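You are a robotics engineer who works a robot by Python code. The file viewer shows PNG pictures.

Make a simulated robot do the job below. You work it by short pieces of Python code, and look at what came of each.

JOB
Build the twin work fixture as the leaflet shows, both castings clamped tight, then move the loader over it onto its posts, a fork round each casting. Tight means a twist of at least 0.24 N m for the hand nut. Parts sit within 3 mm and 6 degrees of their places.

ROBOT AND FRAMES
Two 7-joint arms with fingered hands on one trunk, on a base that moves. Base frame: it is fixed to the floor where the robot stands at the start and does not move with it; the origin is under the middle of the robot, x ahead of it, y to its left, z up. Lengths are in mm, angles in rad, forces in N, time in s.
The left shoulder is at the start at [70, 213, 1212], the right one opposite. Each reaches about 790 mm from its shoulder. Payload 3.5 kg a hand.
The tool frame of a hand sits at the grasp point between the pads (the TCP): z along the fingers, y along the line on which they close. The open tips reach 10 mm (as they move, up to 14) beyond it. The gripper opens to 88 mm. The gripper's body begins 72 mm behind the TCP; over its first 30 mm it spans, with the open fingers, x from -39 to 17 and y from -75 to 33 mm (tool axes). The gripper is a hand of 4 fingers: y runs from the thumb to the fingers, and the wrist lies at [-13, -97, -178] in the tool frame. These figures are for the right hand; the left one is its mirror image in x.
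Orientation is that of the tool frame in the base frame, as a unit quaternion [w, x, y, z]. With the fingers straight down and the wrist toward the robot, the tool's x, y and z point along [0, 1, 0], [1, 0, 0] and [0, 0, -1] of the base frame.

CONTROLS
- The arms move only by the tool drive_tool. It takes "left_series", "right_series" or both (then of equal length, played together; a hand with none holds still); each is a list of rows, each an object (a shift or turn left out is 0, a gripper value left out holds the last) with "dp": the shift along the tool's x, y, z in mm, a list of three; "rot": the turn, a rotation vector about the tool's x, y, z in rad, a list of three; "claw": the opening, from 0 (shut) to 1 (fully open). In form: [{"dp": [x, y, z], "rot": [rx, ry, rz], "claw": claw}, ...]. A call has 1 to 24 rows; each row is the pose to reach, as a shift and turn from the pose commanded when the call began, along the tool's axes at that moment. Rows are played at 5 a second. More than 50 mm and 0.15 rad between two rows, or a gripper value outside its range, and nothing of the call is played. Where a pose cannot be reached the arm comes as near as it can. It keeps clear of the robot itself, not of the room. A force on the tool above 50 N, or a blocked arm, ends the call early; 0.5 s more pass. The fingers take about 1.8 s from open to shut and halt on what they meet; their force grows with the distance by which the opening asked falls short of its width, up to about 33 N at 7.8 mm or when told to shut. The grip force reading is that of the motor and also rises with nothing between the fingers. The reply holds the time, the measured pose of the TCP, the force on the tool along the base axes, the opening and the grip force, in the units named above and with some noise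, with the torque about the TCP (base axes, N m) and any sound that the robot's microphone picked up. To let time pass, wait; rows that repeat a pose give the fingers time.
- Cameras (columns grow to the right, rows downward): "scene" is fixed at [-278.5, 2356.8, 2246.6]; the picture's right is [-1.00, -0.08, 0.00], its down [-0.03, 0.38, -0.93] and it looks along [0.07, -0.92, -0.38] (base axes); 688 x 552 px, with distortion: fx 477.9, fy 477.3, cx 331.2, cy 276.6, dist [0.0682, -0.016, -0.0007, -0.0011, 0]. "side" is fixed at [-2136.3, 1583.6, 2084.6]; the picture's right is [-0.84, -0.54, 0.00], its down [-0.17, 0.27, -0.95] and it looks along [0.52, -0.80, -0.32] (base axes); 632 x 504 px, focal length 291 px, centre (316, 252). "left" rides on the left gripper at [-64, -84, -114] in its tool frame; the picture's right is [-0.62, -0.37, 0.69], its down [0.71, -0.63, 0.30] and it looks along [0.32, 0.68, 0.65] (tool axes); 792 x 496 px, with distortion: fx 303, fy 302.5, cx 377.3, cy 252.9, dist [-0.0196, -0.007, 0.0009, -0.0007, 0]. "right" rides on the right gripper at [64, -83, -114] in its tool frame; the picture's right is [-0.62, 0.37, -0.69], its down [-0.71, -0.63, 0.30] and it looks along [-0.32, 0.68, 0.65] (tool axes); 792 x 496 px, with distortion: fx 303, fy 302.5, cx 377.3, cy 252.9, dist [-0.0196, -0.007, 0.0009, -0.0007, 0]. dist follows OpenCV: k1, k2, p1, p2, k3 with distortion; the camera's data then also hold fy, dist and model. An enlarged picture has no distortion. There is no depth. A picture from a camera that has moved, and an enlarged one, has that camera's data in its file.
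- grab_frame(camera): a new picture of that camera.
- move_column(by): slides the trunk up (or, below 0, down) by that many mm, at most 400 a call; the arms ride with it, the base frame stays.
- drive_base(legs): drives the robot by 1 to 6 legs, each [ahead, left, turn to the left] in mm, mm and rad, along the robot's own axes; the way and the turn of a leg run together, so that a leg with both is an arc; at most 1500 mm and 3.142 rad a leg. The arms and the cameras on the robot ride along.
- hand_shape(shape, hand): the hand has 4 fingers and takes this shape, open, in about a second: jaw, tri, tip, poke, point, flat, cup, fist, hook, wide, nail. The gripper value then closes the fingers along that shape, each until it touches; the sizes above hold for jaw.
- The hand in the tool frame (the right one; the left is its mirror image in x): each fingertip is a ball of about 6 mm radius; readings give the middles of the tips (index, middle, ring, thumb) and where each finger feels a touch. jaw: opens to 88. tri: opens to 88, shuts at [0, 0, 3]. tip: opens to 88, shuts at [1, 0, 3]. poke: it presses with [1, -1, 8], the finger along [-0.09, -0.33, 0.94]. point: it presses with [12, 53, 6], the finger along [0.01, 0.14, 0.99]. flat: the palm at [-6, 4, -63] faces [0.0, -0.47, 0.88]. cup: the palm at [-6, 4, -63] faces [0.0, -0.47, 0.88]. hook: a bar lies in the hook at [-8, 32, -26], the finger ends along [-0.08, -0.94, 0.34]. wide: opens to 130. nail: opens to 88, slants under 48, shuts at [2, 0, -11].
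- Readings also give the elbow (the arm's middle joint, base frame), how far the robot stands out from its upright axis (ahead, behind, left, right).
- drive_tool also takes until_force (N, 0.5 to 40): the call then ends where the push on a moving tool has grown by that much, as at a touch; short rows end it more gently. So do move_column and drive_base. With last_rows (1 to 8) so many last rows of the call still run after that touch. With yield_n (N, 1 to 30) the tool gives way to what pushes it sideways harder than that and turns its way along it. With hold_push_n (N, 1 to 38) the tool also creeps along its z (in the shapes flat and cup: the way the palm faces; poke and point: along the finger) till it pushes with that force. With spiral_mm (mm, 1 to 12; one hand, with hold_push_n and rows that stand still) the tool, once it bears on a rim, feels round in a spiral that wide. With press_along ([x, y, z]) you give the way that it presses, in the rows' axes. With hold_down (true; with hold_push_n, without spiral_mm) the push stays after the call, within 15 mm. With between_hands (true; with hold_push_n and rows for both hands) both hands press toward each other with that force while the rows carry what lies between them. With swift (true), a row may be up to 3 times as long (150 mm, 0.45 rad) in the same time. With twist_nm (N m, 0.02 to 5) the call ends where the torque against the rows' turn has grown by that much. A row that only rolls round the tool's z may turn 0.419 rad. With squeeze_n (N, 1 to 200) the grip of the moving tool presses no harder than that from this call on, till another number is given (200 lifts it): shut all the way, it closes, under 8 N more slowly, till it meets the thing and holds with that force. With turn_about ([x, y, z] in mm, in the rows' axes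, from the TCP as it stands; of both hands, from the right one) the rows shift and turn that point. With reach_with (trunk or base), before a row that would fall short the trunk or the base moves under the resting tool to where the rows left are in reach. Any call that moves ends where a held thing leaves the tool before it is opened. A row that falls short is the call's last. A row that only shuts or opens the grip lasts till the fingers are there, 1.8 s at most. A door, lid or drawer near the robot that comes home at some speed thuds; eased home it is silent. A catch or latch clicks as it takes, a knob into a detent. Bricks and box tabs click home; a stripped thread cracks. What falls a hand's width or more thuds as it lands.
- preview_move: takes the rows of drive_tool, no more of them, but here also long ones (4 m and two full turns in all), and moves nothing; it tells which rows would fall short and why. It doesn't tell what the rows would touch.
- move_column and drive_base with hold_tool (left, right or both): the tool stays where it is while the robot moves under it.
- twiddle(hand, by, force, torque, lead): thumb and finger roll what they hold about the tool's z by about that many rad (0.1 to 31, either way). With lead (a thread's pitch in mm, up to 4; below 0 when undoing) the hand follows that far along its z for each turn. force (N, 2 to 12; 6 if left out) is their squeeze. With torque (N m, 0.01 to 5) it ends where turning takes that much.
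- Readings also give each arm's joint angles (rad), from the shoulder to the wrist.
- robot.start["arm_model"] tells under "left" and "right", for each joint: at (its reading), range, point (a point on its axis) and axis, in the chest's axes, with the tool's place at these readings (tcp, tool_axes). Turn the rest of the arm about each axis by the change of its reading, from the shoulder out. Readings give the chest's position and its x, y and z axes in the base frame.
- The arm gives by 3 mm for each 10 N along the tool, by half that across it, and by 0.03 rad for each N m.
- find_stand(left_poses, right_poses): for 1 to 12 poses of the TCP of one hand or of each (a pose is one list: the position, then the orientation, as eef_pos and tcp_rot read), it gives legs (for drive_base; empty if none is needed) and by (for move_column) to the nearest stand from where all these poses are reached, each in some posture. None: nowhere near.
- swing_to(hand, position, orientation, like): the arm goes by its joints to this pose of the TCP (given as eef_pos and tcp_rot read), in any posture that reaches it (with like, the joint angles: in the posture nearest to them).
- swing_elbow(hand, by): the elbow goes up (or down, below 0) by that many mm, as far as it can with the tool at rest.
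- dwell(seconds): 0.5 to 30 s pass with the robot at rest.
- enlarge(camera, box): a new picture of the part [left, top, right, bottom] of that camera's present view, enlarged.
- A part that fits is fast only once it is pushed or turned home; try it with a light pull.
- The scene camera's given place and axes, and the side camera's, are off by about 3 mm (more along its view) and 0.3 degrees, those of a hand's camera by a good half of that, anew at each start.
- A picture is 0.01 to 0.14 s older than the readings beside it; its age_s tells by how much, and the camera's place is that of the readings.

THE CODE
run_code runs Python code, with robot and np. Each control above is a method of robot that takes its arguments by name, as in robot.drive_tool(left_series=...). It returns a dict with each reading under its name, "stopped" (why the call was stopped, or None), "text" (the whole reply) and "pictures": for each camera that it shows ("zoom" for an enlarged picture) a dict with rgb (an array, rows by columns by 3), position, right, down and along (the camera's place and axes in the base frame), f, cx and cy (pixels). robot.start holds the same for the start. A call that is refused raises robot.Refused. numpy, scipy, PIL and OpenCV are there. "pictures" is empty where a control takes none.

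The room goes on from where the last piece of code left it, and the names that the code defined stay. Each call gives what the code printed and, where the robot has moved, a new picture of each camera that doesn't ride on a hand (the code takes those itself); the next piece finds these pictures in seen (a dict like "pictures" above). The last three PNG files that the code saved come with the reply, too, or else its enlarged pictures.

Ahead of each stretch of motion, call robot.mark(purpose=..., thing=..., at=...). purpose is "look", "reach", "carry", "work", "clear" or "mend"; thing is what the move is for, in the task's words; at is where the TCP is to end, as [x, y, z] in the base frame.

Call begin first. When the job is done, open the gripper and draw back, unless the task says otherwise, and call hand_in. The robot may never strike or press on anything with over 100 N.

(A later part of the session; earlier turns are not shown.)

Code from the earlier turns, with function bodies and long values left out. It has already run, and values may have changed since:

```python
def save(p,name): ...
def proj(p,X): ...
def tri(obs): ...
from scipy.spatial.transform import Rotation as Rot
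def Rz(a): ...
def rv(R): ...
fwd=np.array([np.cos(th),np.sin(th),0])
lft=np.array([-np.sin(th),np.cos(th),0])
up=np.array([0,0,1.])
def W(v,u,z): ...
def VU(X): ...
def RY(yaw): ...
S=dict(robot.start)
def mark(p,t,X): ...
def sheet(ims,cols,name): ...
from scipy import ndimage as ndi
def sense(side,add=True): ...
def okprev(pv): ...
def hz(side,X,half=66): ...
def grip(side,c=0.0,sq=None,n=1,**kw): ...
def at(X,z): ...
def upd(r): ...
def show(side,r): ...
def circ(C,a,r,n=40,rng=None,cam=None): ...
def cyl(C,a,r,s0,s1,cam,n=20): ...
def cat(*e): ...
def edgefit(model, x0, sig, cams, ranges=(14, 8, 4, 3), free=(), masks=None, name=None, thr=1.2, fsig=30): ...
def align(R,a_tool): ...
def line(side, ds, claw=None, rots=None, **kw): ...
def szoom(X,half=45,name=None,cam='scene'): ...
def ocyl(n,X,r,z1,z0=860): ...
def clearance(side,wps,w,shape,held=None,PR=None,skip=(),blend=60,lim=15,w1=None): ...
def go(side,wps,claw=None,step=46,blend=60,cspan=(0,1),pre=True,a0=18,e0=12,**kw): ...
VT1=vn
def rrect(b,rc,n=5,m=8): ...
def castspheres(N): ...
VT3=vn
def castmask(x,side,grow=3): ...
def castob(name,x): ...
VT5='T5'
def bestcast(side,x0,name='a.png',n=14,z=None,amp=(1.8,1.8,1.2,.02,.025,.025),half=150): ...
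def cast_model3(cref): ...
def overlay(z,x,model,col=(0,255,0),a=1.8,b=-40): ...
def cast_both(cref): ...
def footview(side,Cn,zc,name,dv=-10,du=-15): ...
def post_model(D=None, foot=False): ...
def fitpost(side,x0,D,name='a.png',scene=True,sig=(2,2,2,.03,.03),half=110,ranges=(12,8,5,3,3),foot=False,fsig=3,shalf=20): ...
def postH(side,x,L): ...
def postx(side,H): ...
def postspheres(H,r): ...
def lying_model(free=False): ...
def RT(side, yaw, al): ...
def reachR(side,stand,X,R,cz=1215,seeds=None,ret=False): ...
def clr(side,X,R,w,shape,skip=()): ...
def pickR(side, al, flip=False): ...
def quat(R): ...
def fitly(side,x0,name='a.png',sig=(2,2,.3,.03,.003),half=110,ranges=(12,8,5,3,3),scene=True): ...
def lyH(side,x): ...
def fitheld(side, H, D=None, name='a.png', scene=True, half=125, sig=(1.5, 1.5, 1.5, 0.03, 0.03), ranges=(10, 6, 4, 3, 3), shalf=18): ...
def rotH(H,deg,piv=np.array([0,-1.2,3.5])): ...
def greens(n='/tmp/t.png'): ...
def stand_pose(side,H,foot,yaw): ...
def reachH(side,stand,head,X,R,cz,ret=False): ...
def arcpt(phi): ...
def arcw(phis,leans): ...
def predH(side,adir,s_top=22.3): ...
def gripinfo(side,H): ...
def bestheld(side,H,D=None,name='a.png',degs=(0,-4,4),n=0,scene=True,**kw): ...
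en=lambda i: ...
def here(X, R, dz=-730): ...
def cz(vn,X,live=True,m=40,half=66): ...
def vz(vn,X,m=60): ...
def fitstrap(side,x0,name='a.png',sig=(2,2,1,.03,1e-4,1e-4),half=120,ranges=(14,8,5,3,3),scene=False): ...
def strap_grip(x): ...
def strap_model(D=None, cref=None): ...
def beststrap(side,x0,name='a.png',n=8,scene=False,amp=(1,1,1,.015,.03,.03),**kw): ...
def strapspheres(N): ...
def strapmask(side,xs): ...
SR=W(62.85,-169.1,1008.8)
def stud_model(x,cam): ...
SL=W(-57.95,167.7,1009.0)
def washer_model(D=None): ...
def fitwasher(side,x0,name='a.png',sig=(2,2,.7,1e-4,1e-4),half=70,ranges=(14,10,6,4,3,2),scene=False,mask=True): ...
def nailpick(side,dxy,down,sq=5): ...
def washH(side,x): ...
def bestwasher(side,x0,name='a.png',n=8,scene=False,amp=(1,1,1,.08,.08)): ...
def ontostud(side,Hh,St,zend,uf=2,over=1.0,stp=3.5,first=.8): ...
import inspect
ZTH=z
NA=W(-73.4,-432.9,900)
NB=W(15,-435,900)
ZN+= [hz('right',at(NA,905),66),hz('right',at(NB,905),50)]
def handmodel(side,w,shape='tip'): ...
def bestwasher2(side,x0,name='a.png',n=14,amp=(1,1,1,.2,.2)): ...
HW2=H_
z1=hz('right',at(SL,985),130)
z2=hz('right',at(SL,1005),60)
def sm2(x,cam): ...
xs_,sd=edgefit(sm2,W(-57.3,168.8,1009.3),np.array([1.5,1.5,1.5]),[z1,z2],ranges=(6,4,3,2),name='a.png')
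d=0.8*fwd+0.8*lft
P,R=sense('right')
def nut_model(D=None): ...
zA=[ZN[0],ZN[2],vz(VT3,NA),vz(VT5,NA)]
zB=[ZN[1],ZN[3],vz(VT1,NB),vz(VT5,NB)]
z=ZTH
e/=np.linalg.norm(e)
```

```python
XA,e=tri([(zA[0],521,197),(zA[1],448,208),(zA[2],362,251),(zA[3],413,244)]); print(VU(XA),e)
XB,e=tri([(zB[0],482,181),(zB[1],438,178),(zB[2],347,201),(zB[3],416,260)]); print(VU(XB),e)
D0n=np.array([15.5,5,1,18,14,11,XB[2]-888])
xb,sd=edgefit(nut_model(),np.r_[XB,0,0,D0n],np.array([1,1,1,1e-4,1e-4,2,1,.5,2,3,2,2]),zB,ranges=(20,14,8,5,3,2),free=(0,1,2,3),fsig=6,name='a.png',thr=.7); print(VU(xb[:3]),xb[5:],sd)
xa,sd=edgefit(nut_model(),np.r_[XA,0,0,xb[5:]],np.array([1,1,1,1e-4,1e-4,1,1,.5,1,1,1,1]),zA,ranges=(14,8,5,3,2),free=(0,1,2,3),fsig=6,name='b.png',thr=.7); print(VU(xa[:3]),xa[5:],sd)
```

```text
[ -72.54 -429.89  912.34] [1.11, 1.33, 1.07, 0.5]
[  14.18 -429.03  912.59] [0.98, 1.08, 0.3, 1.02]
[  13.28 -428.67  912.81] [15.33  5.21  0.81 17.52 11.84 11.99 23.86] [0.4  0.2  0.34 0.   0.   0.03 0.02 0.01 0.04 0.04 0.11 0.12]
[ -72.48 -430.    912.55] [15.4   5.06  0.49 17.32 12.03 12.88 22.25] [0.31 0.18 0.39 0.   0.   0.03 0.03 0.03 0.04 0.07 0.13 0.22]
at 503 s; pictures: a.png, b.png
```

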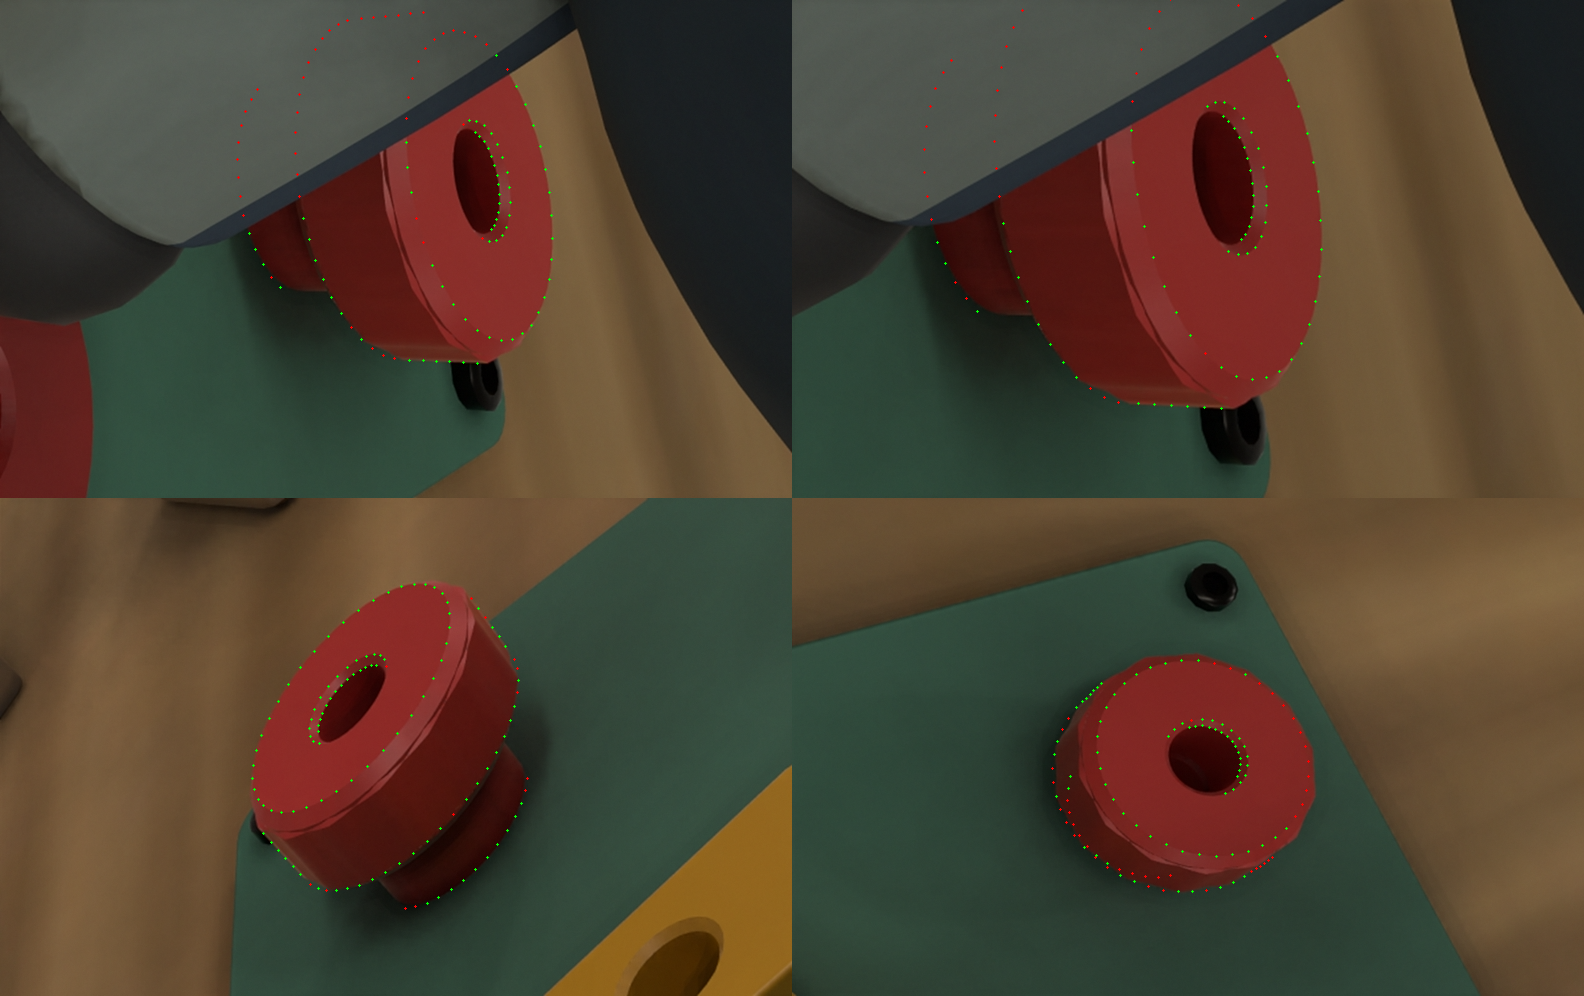

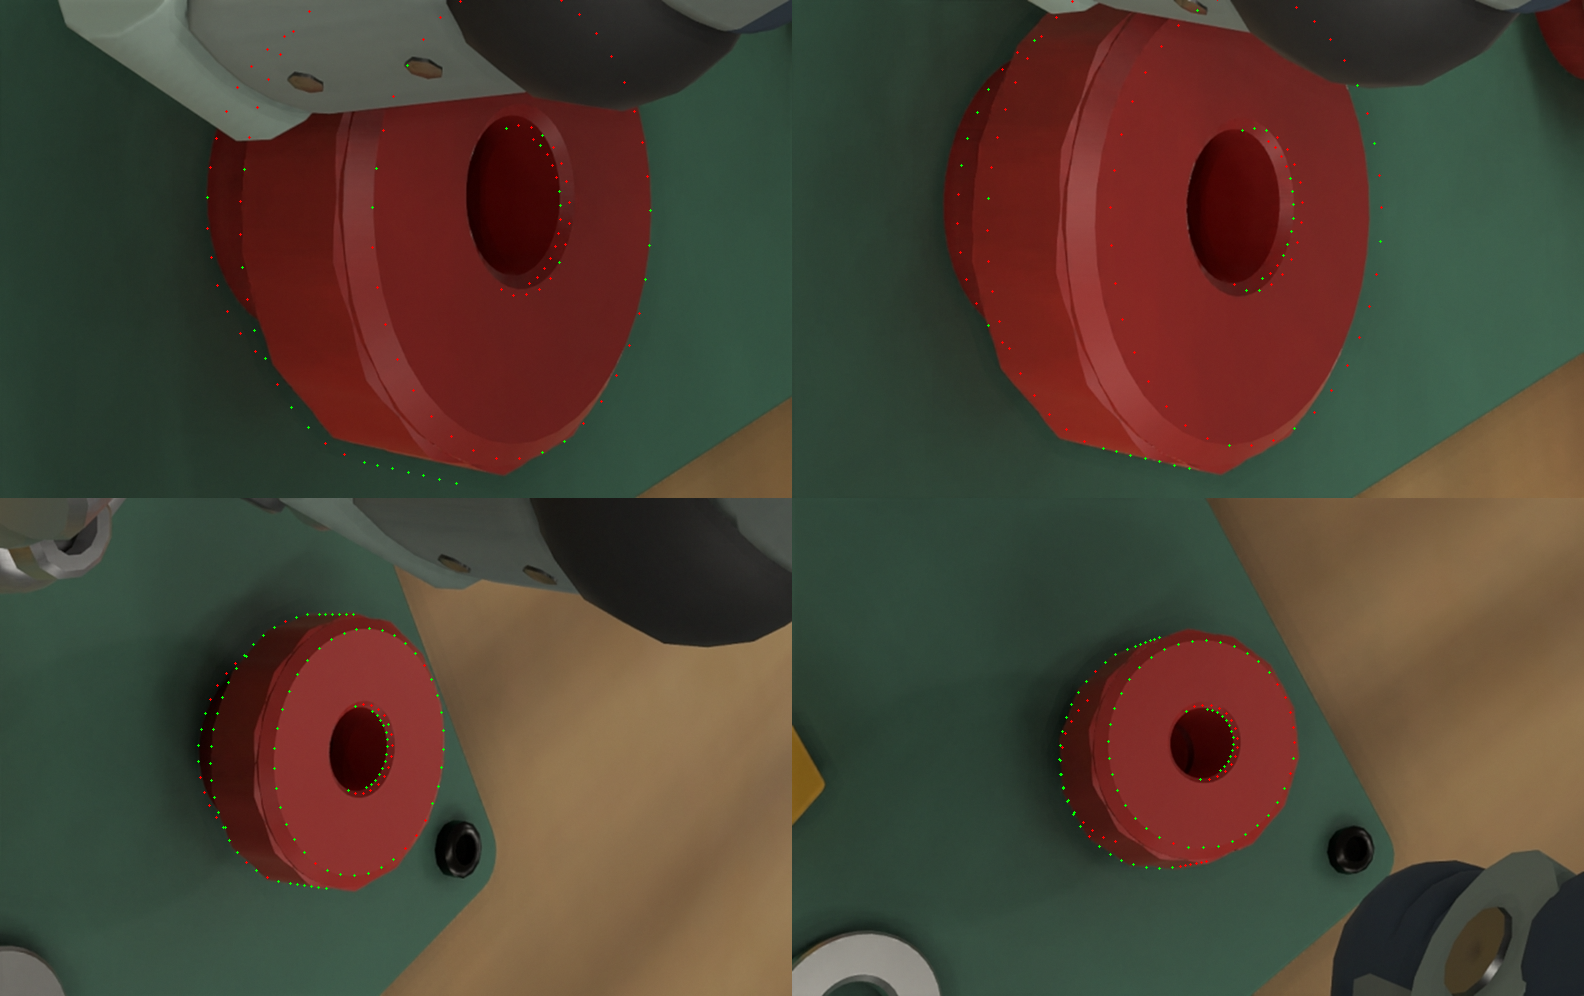

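```python
DN=np.array([15.35,5.2,.8,17.5,11.9,12,24.]); NA=at(xa[:3],912.4); NB=at((xb[:3]+XB)/2,912.6)
ocyl_src=inspect.getsource(ocyl); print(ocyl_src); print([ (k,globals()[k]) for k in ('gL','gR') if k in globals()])
def flats(z,C,zz=910.3):
    bs=np.arange(0,360,1.); rr_=np.arange(16,19.5,.05); im=np.asarray(z['rgb']).astype(float); red=im[...,0]/(im[...,1]+5); out=[]
    cb=np.degrees(np.arctan2((z['position']-C)@lft,(z['position']-C)@fwd))
    for b in bs:
        e=np.cos(np.radians(b))*fwd+np.sin(np.radians(b))*lft; uv=proj(z,at(C,zz)+rr_[:,None]*e); g=ndi.map_coordinates(red,[uv[:,1],uv[:,0]],order=1); j=np.where(g>1.8)[0]; out.append(rr_[j[-1]] if len(j) else np.nan)
    out=np.array(out); m=(np.abs((bs-cb+180)%360-180)>95)&np.isfinite(out); o=out.copy(); bb=(bs-cb)%360; k=np.argsort(bb[m]); o=out[m][k]; b_=bs[m][k]; o=o-ndi.gaussian_filter1d(o,15)
    res_=[(abs((o*np.exp(1j*n*np.radians(b_))).sum()),n) for n in range(8,20)]; n=max(res_)[1]; ph=np.degrees(np.angle((o*np.exp(1j*n*np.radians(b_))).sum()))/n
    print('sides',n,'vertex bearing %.1f flat %.1f'%(ph,ph+180/n),np.nanmedian(out[m]))
flats(zA[3],NA); flats(zB[3],NB)
for X,nm in ((NA,'A'),(NB,'B'),(at(SL,1025),'SL'),(at(SR,1025),'SR')):
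    ok=[]
    for yw in range(-30,181,15):
        P,R=sense('right',False) if yw==-30 else (P,R); Rq=RY(yw)
        pv=robot.preview_move(right_series=[{'dp':list(map(float,R.T@(at(X,1050)-P))),'rot':list(map(float,R.T@rv(Rq@R.T)))},{'dp':list(map(float,R.T@(X-[0,0,3]-P))),'rot':list(map(float,R.T@rv(Rq@R.T)))}])
        if okprev(pv): ok.append(yw)
    print(nm,ok)
```

```text
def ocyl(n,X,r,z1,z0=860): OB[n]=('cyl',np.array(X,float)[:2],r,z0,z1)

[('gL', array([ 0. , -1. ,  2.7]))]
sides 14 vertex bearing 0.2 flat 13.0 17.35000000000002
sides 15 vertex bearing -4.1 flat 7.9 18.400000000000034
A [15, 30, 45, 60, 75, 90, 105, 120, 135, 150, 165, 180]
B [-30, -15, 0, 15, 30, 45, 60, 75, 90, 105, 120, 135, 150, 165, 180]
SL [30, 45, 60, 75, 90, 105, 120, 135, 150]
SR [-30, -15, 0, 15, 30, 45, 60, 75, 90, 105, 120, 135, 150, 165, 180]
at 503 s; pictures: scene, side
```

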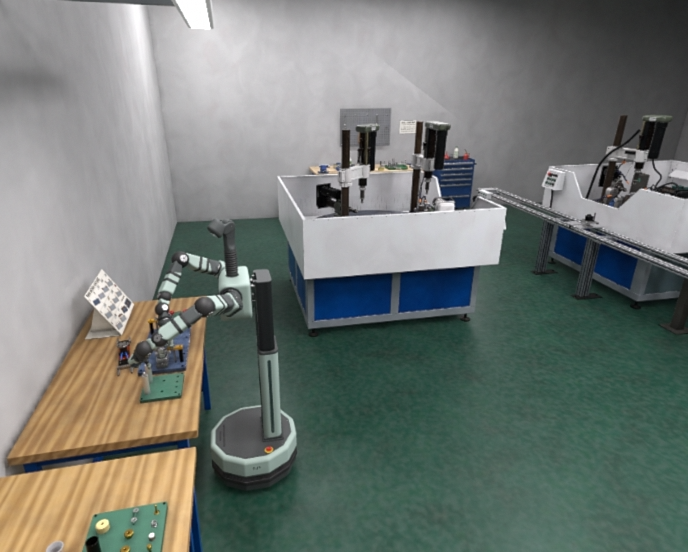

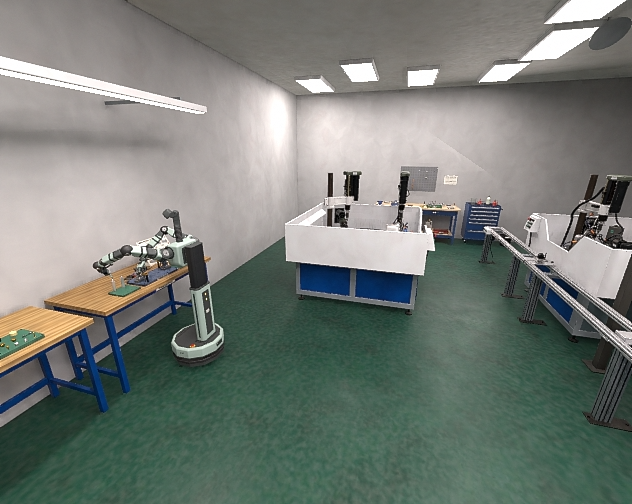

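```python
ocyl('nutA',NA,18,912.5); ocyl('nutB',NB,18,912.5)
P,R=sense('right'); mark('clear','washer',P+[0,0,40])
r=grip('right',32/88)
z=hz('right',at(SL,997),70); save(z,'a.png')
P,R=sense('right'); Rn=RY(65); gN=np.array([1,-0.8,2.7]); TnA=at(NA,906.5)-Rn@gN
wps=[(P+[0,0,45],R),(W(-65,60,1050),RY(90)),(W(-70,-300,1045),RY(70)),(at(TnA,990),Rn),(at(TnA,950),Rn)]
clearance('right',wps,32,'nail',blend=40,skip=('strapL',))
mark('reach','hand nut',TnA)
r=go('right',wps,blend=40,step=48,a0=10,e0=14)
r=upd(robot.hand_shape(shape='tip',hand='right')); show('right',r); print(S['right_fingertips'])
def fitnut(side,x0,name='b.png',sig=(2,2,.7,1e-4,1e-4),half=90,ranges=(18,12,8,5,3,2),mask=True,z=None):
    sense(side); z=hz(side,np.array(x0[:3])-[0,0,8],half) if z is None else z; fitnut.z=z
    im=ndi.gaussian_filter(np.asarray(z['rgb']).astype(float),(1,1,0)); red=im[...,0]>1.7*im[...,1]; mk=~ndi.binary_dilation(red,iterations=10)
    x,sd=edgefit(nut_model(DN),np.array(x0[:5],float),np.array(sig),[z],ranges=ranges,name=name,thr=.6,masks=[mk if mask else None])
    print('nut',VU(x[:3]),'tilt',np.degrees(x[3:5]),'sd',sd[:3],np.degrees(sd[3:])); return x
xn=fitnut('right',np.r_[NA,0,0])
```

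```text
right vuz [-55.27 169.44 990.86] yaw 93.8 tilt [-7.57  1.27] F [-0.13 -0.07 -0.4 ] M [-0.01, -0.01, 0.02] w 30.6 gf 0.0 stop: None t 504.6
    right_mean force : [-0.81, -0.66, 0.38]
[[1.0, 21.7, -10.2], [-7.4, -2.1, -41.1], [-20.8, -6.0, -47.4], [1.2, -23.4, -10.6]]
clearance {'studL': (5.8, '0%', [-7, 8, -27]), 'castL': (8.2, '0%', [-22, 6, -33]), 'castL_blk': (10.0, '0%', [-24, 31, -32])}
right vuz [ -71.16 -428.15  947.98] yaw 65.0 tilt [-0.28  0.04] F [0.11 0.7  0.5 ] M [-0.01, -0.01, -0.02] w 30.7 gf 0.0 stop: None t 509.3
right vuz [ -71.01 -428.1   948.  ] yaw 65.0 tilt [-0.27  0.04] F [-0.2   0.38 -0.2 ] M [-0.01, 0.02, -0.03] w 82.5 gf 0.0 stop: None t 510.2
[[-0.4, 48.8, 1.5], [-6.7, -2.8, -40.0], [-21.4, -6.3, -46.1], [0.5, -50.5, 0.5]]
nut [ -74.   -429.15  913.14] tilt [ 0. -0.] sd [0.08 0.08 0.17] [0.01 0.01]
at 510 s; pictures: scene, side, a.png, b.png
```

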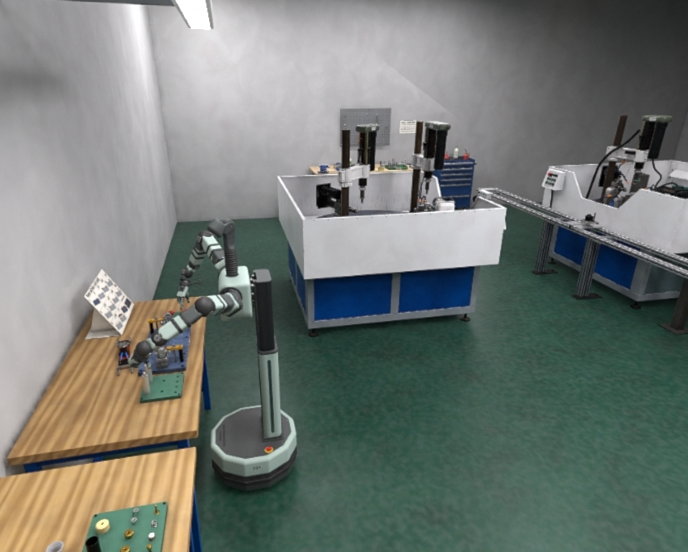

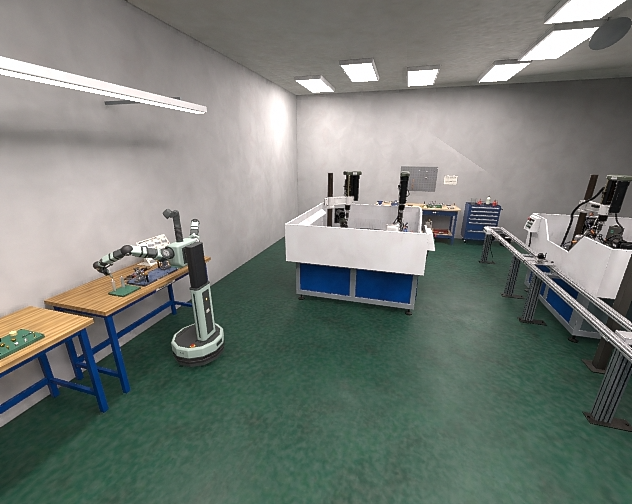

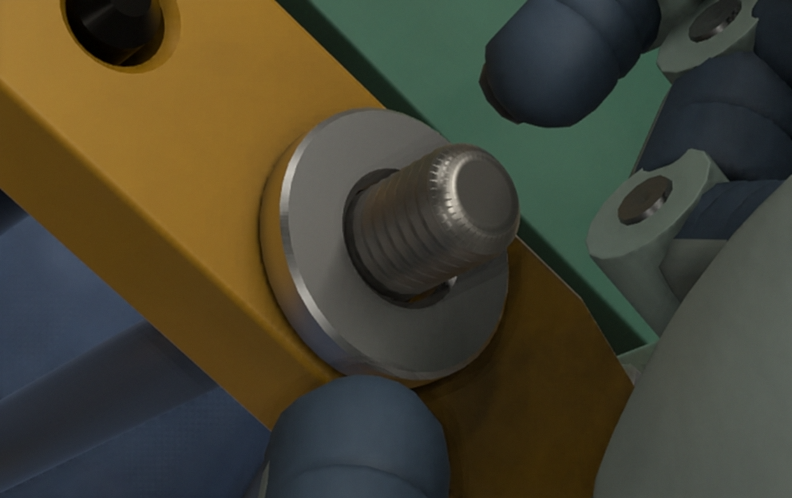

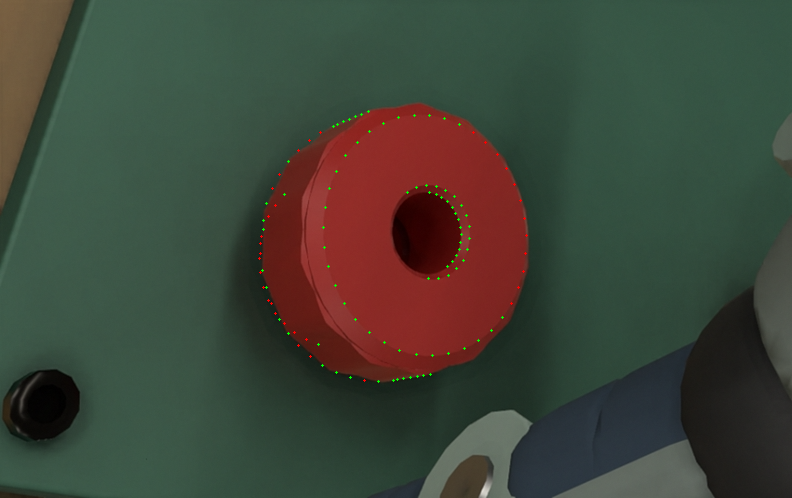

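```python
NA=at(xn[:3]*.6+NA*.4,912.6); gN=np.array([0.5,-0.8,2.7]); TnA=at(NA,906.5)-Rn@gN
mark('reach','hand nut',TnA)
r=go('right',[(TnA,Rn)],claw=46/88,step=14,a0=8,e0=5,cspan=(0,1)); print(S['right_fingertips'])
xn=fitnut('right',np.r_[NA,0,0],sig=(2,2,1,1e-4,1e-4),half=110); P,R=sense('right'); print(R.T@(xn[:3]-P))
```

```text
right vuz [ -72.84 -430.58  910.6 ] yaw 65.2 tilt [ 0.07 -0.01] F [-0.07 -0.92 -0.4 ] M [-0.01, 0.02, -0.01] w 50.0 gf 1.3 stop: None t 511.7
[[-0.6, 30.0, 2.1], [-6.7, -2.8, -40.0], [-21.4, -6.5, -47.0], [0.1, -31.9, 1.8]]
nut [ -73.81 -429.38  912.6 ] tilt [-0.  0.] sd [0.09 0.09 0.14] [0.01 0.01]
[ 1.38  0.69 -2.  ]
at 512 s; pictures: scene, side, b.png
```

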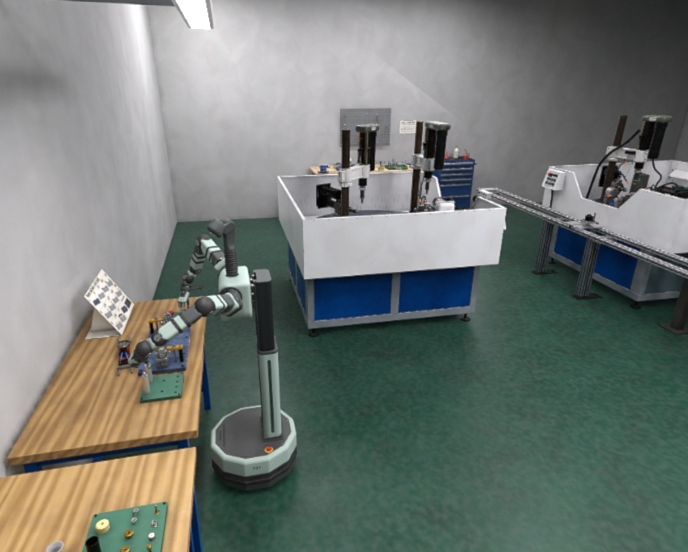

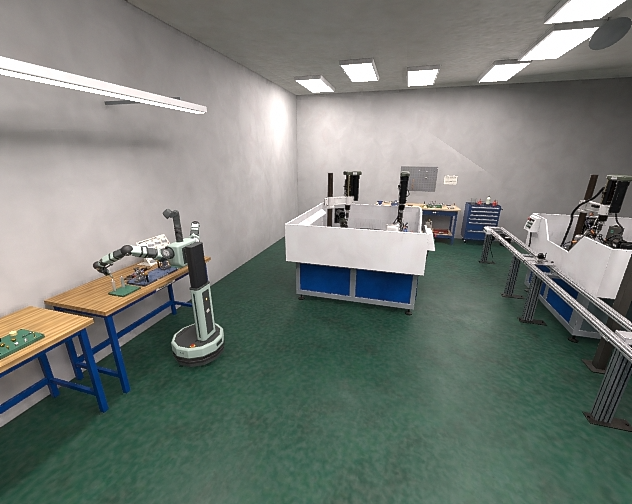

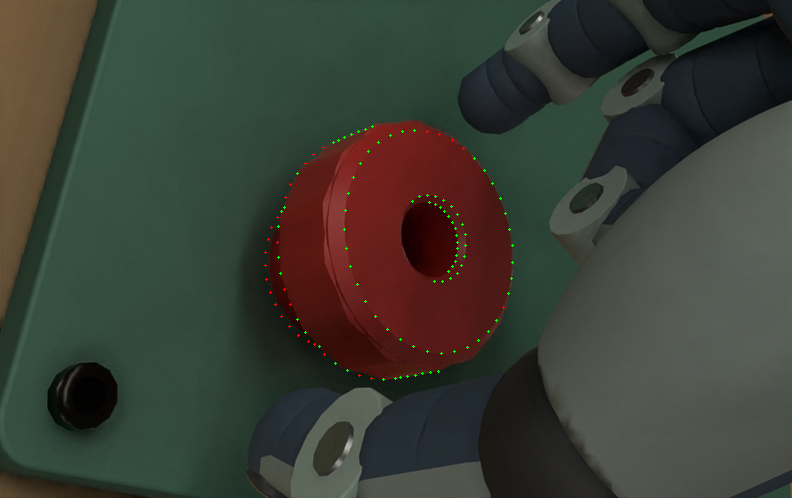

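```python
dp=[1.2,1.5,2.0]
r=upd(robot.drive_tool(right_series=[{'dp':dp,'claw':44/88},{'dp':dp,'claw':40/88},{'dp':dp,'claw':0.0}],squeeze_n=8)); show('right',r); print(S['right_fingertips'])
def nutH(side,x):
    P,R=sense(side); a=Rot.from_rotvec([x[3],x[4],0]).apply([0,0,-1.]); at_=R.T@a; top=R.T@(x[:3]-P); return dict(a=at_,top=top,bot=top+24*at_)
xn=fitnut('right',np.r_[xn[:3],0,0],sig=(2,2,1,1e-4,1e-4),half=110,name='a.png'); HN=nutH('right',xn); print(HN)
if S.get('right_touch') and S['right_touch'][0] and S['right_touch'][3]:
    mark('carry','hand nut',at(SL,1040))
    r=line('right',[[0,0,z_] for z_ in (4,12,22)]); print(S['right_fingertips'])
    P,R=sense('right'); xn=fitnut('right',np.r_[P+R@HN['top'],0,0],sig=(2,2,1,.1,.1),half=110); HN=nutH('right',xn); print(HN)
```

```text
right vuz [ -72.76 -429.33  908.46] yaw 65.1 tilt [ 0.11 -0.14] F [-0.34 -0.42 -0.2 ] M [0.02, 0.02, 0.0] w 27.7 gf 8.3 stop: None t 513.5
    right_mean force : [-0.28, 0.12, -0.09]
    right_touch : [[-0.7, 16.7, 2.9], None, None, [0.4, -16.9, 2.5]]
[[0.6, 20.1, 2.3], [-7.3, -2.5, -43.8], [-20.8, -6.0, -50.4], [-0.1, -21.2, 2.1]]
nut [ -71.58 -429.07  911.48] tilt [ 0. -0.] sd [0.11 0.12 0.18] [0.01 0.01]
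{'a': array([0., 0., 1.]), 'top': array([-0.96,  0.73, -3.03]), 'bot': array([-0.9 ,  0.76, 20.97])}
right vuz [ -73.53 -428.46  930.96] yaw 65.1 tilt [ 0.14 -0.19] F [ 0.04 -0.22 -0.4 ] M [0.0, 0.01, -0.01] w 29.0 gf 8.1 stop: None t 514.5
    right_touch : [[-0.4, 16.0, 3.1], None, None, [0.5, -16.9, 2.0]]
[[0.6, 20.1, 2.3], [-7.3, -2.2, -49.2], [-21.0, -3.9, -54.4], [-0.1, -21.2, 2.1]]
nut [ -72.22 -427.99  933.47] tilt [ 0.55 -0.45] sd [0.11 0.13 0.18] [0.3  0.25]
{'a': array([-0.  ,  0.01,  1.  ]), 'top': array([-1.  ,  0.97, -2.51]), 'bot': array([-1.07,  1.28, 21.49])}
at 514 s; pictures: scene, side, a.png, b.png
```

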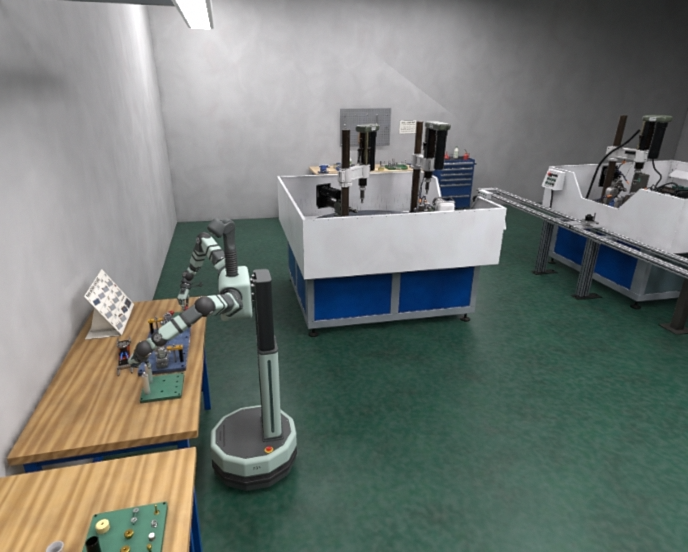

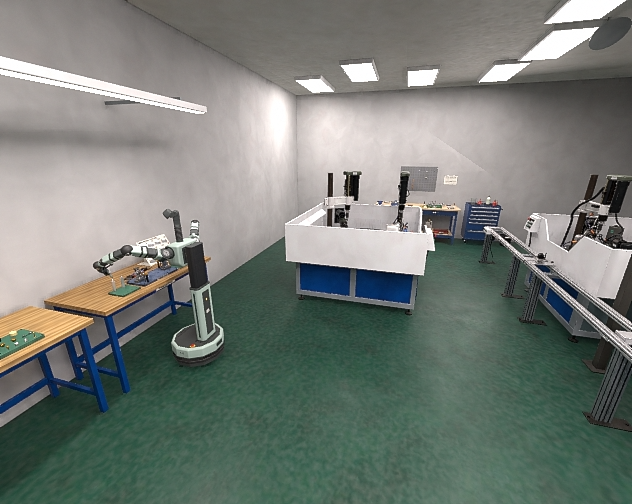

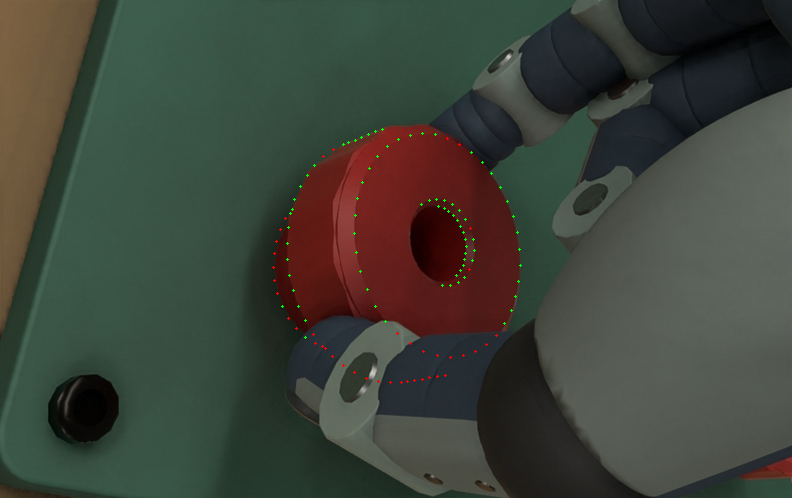

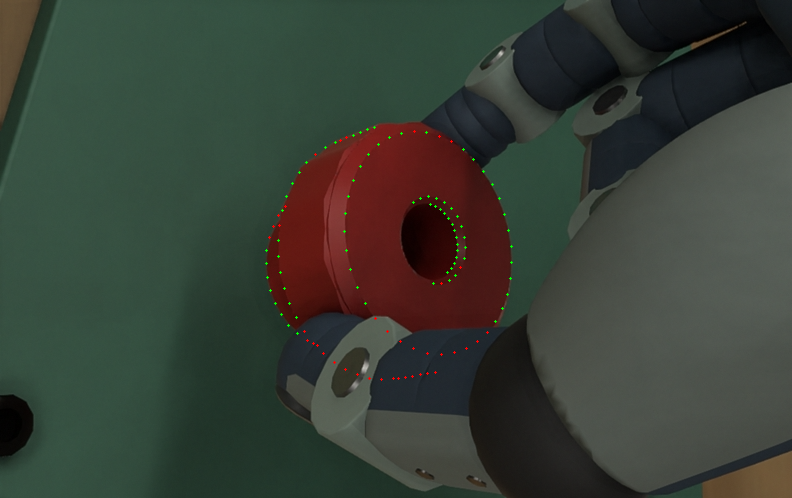

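```python
DN=DN*np.array([.99,.99,1,.99,1,1,1])
HN=dict(a=np.array([0,0.005,1.]),top=np.array([-0.2,-0.2,-3.9])); HN['bot']=HN['top']+24*HN['a']
nutsp=lambda H:np.array([[*(H['top']+6*H['a']+12*np.array([np.cos(t),np.sin(t),0])),7] for t in np.linspace(0,6.28,10)]+[[*(H['top']+18*H['a']+6*np.array([np.cos(t),np.sin(t),0])),6.5] for t in np.linspace(0,6.28,8)])
Rt=align(RY(95),HN['a']); Tt=at(SL,1009+6)-Rt@HN['bot']
wps=[(W(-73,-410,1000),RY(67)),(W(-70,-290,1060),RY(75)),(W(-62,60,1062),Rt),(at(Tt,1055),Rt),(Tt,Rt)]
clearance('right',wps,29,'tip',held=nutsp(HN),blend=45,skip=('nutA',))
mark('carry','hand nut',Tt)
r=go('right',wps,blend=45,step=44,a0=12,e0=7); print(S['right_fingertips'])
if r['stopped'] is None:
    P,R=sense('right'); xn=fitnut('right',np.r_[P+R@HN['top'],0,0],sig=(1,1,.5,.1,.1),half=110); H_=nutH('right',xn); print(H_)
    z1=hz('right',at(SL,975),130); z2=hz('right',at(SL,1000),60)
    def sm3(x,cam):
        C=x[:3]; return cat(cyl(C,up,4.6,-104,-55,cam,30),circ(C-[0,0,106.7],up,4.6,10,rng=(-80,80),cam=cam),cyl(C,up,4.8,-10,-4,cam,6))
    xs_,sd=edgefit(sm3,SL.copy(),np.array([1.5,1.5,1.]),[z1,z2],ranges=(8,6,4,3,2),name='a.png'); print(VU(xs_),sd,VU(SL),'bot',VU(P+R@HN['bot']),VU(P+R@H_['bot']))
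```

```text
clearance {'studL': (4.5, '100%', 'held')}
right vuz [ -58.29  167.31 1038.08] yaw 94.9 tilt [-0.18  0.1 ] F [ 0.29 -0.09  0.1 ] M [-0.06, -0.02, 0.0] w 29.0 gf 8.3 stop: None t 519.2
    right_touch : [[-0.5, 16.0, 3.4], None, None, [0.5, -17.0, 1.8]]
[[0.0, 18.9, 3.3], [-7.3, -2.2, -49.2], [-21.0, -3.9, -54.4], [-0.1, -21.2, 2.1]]
nut [ -57.37  167.43 1041.71] tilt [0.84 1.13] sd [0.05 0.18 0.2 ] [0.29 0.28]
{'a': array([0.01, 0.02, 1.  ]), 'top': array([-0.91,  0.06, -3.64]), 'bot': array([-0.68,  0.51, 20.36])}
[ -58.33  168.45 1008.43] [0.08 0.28 0.73] [ -57.95  167.7  1009.  ] bot [ -58.15  167.28 1017.97] [ -57.72  167.91 1017.72]
at 519 s; pictures: scene, side, b.png, a.png
```

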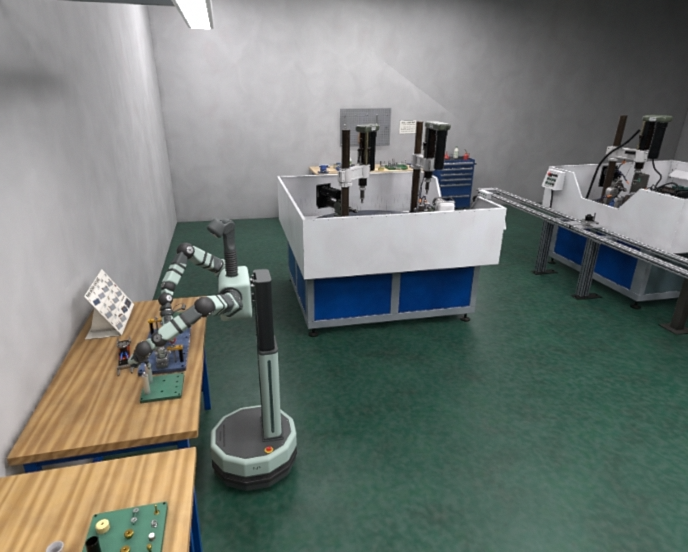

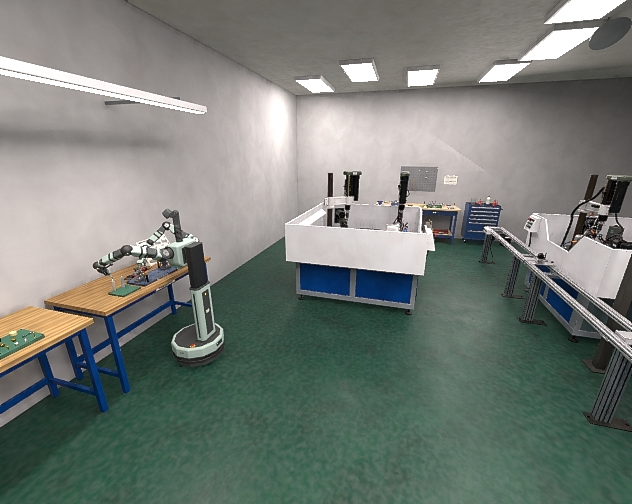

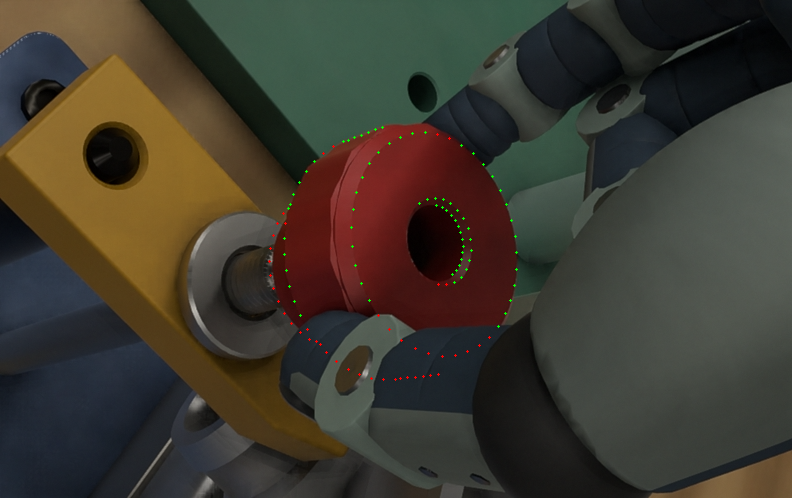

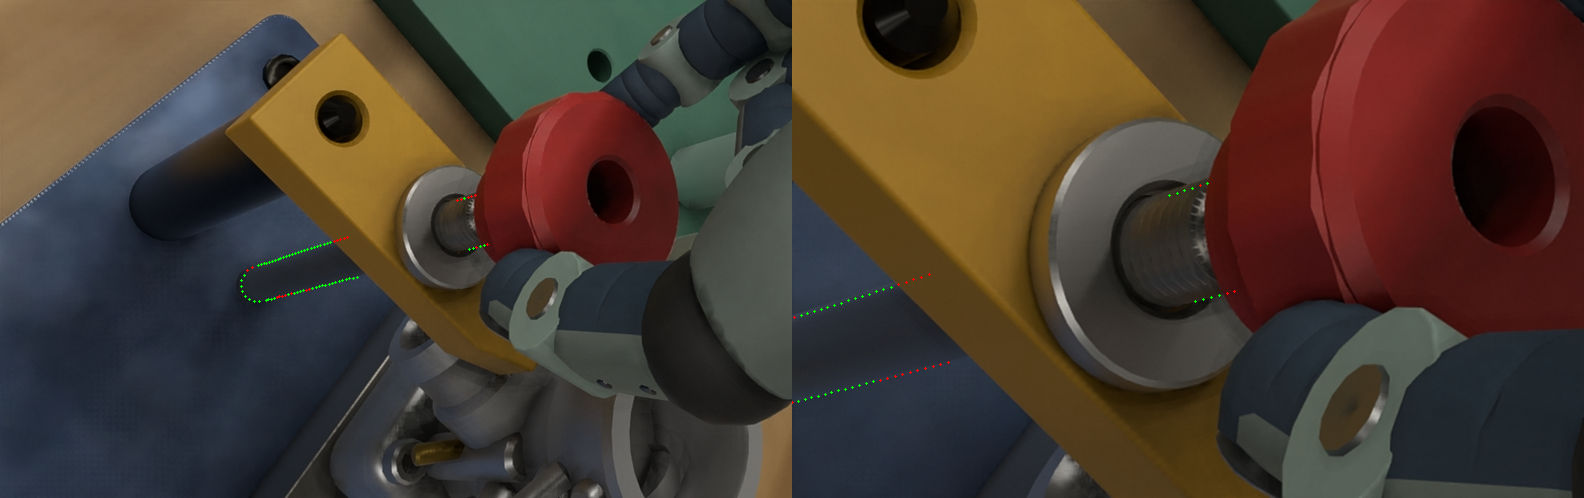

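```python
HN=dict(a=(HN['a']+H_['a'])/2,top=(HN['top']+H_['top'])/2,bot=(HN['bot']+H_['bot'])/2)
d=-0.3*fwd+0.6*lft
r=line('right',[d-[0,0,z_] for z_ in (4,7,9.5,12,14.5,17,19.5,22)],until_force=3)
P,R=sense('right'); print('bot',VU(P+R@HN['bot']))
xn=fitnut('right',np.r_[P+R@HN['top'],0,0],sig=(1,1,.5,.1,.1),half=110); H_=nutH('right',xn); print(H_)
z=szoom(at(SL,1010),14); save(z,'a.png')
```

```text
right vuz [ -59.06  167.13 1023.6 ] yaw 95.0 tilt [-0.13 -0.04] F [-1.58 -0.03 -0.6 ] M [0.0, -0.03, 0.0] w 29.3 gf 8.0 stop: stopped in row 6 (right hand): the force on the tool changed by as much as was asked; the commanded pose now lies on the row's line, as far along as the tool got t 521.0
    right_touch : [[0.6, 16.0, 2.2], None, None, [1.8, -17.3, 2.4]]
    stopped in row 6 (right hand) : the force on the tool changed by as much as was asked; the commanded pose now lies on the row's line, as far along as the tool got
bot [ -58.69  167.37 1003.37]
nut [ -59.23  166.97 1027.31] tilt [ 0.83 -0.56] sd [0.05 0.17 0.19] [0.26 0.35]
{'a': array([-0.02,  0.01,  1.  ]), 'top': array([ 0.19, -0.15, -3.7 ]), 'bot': array([-0.21,  0.1 , 20.29])}
at 521 s; pictures: scene, side, b.png, a.png
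```

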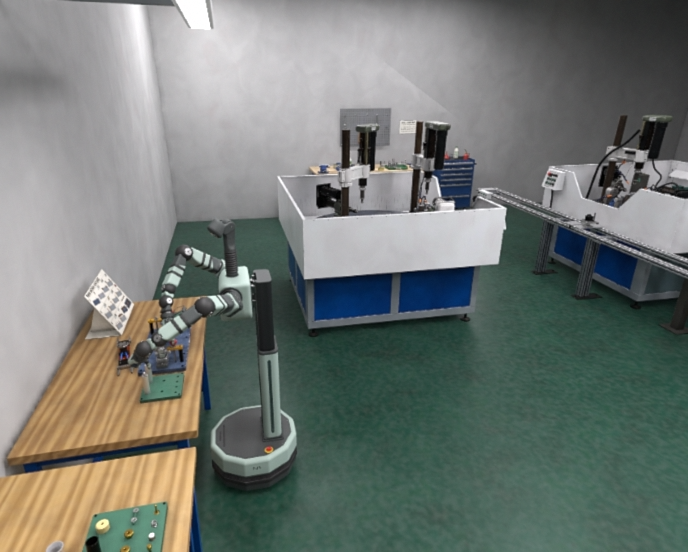

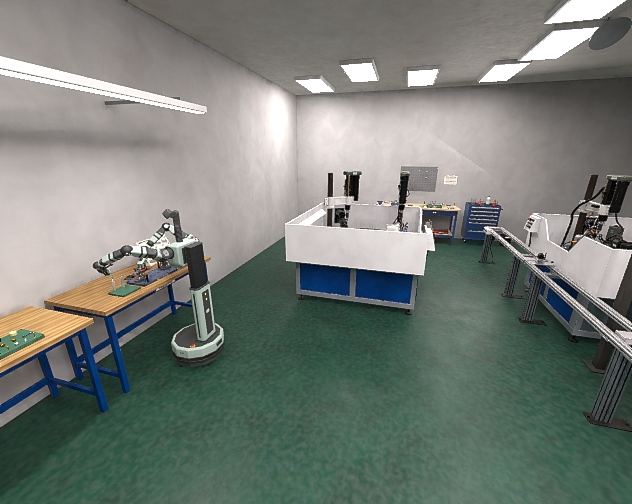

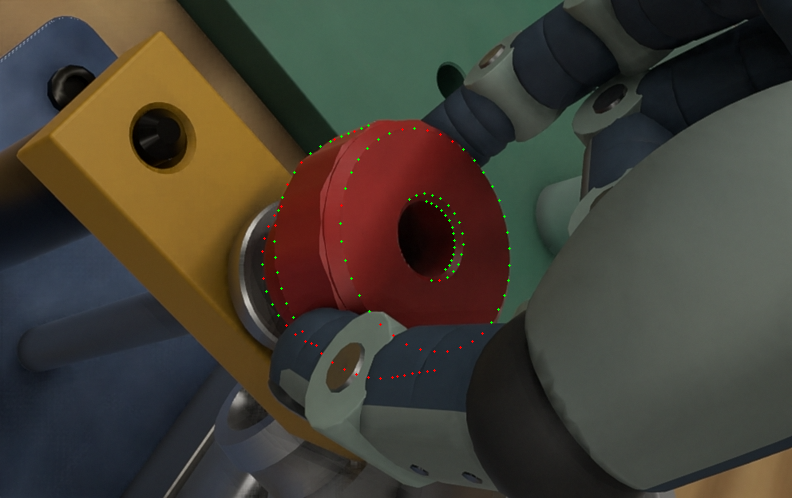

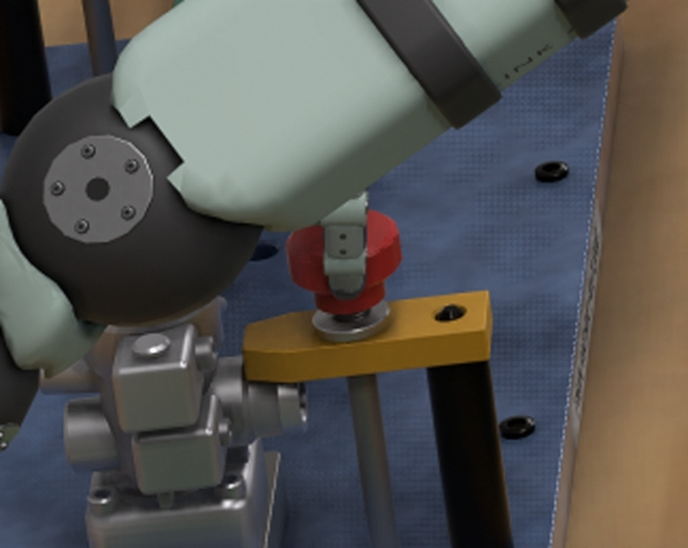

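```python
mark('work','hand nut',at(SL,1017.5))
def twd(side,**kw):
    r=upd(robot.twiddle(hand=side,**kw)); show(side,r); print(S[side+'_fingertips']); return r
def nutgap(St,name='a.png'):
    z=szoom(at(St,1005),9); save(z,name); return z
r=twd('right',by=6.3,lead=1.5,torque=0.35,force=6)
P,R=sense('right'); xn=fitnut('right',np.r_[P+R@HN['top'],0,0],sig=(1,1,1,.1,.1),half=110); H_=nutH('right',xn); print(H_)
z=nutgap(SL)
```

```text
right vuz [ -55.86  168.66 1022.92] yaw 94.9 tilt [-0.15  0.11] F [-0.35 -0.1   0.4 ] M [0.0, -0.01, 0.02] w 36.2 gf 0.1 stop: None t 541.5
    fingers rolled : 6.283
    strokes : 10
[[5.6, 24.5, 3.3], [-7.0, -3.0, -43.2], [-21.4, -5.0, -49.1], [-5.2, -24.8, 3.3]]
nut [ -57.41  168.5  1025.93] tilt [1.61 0.11] sd [0.05 0.14 0.17] [0.21 0.32]
{'a': array([-0.01,  0.02,  1.  ]), 'top': array([ 1.57, -0.02, -3.01]), 'bot': array([ 1.3 ,  0.58, 20.98])}
at 542 s; pictures: scene, side, b.png, a.png
```

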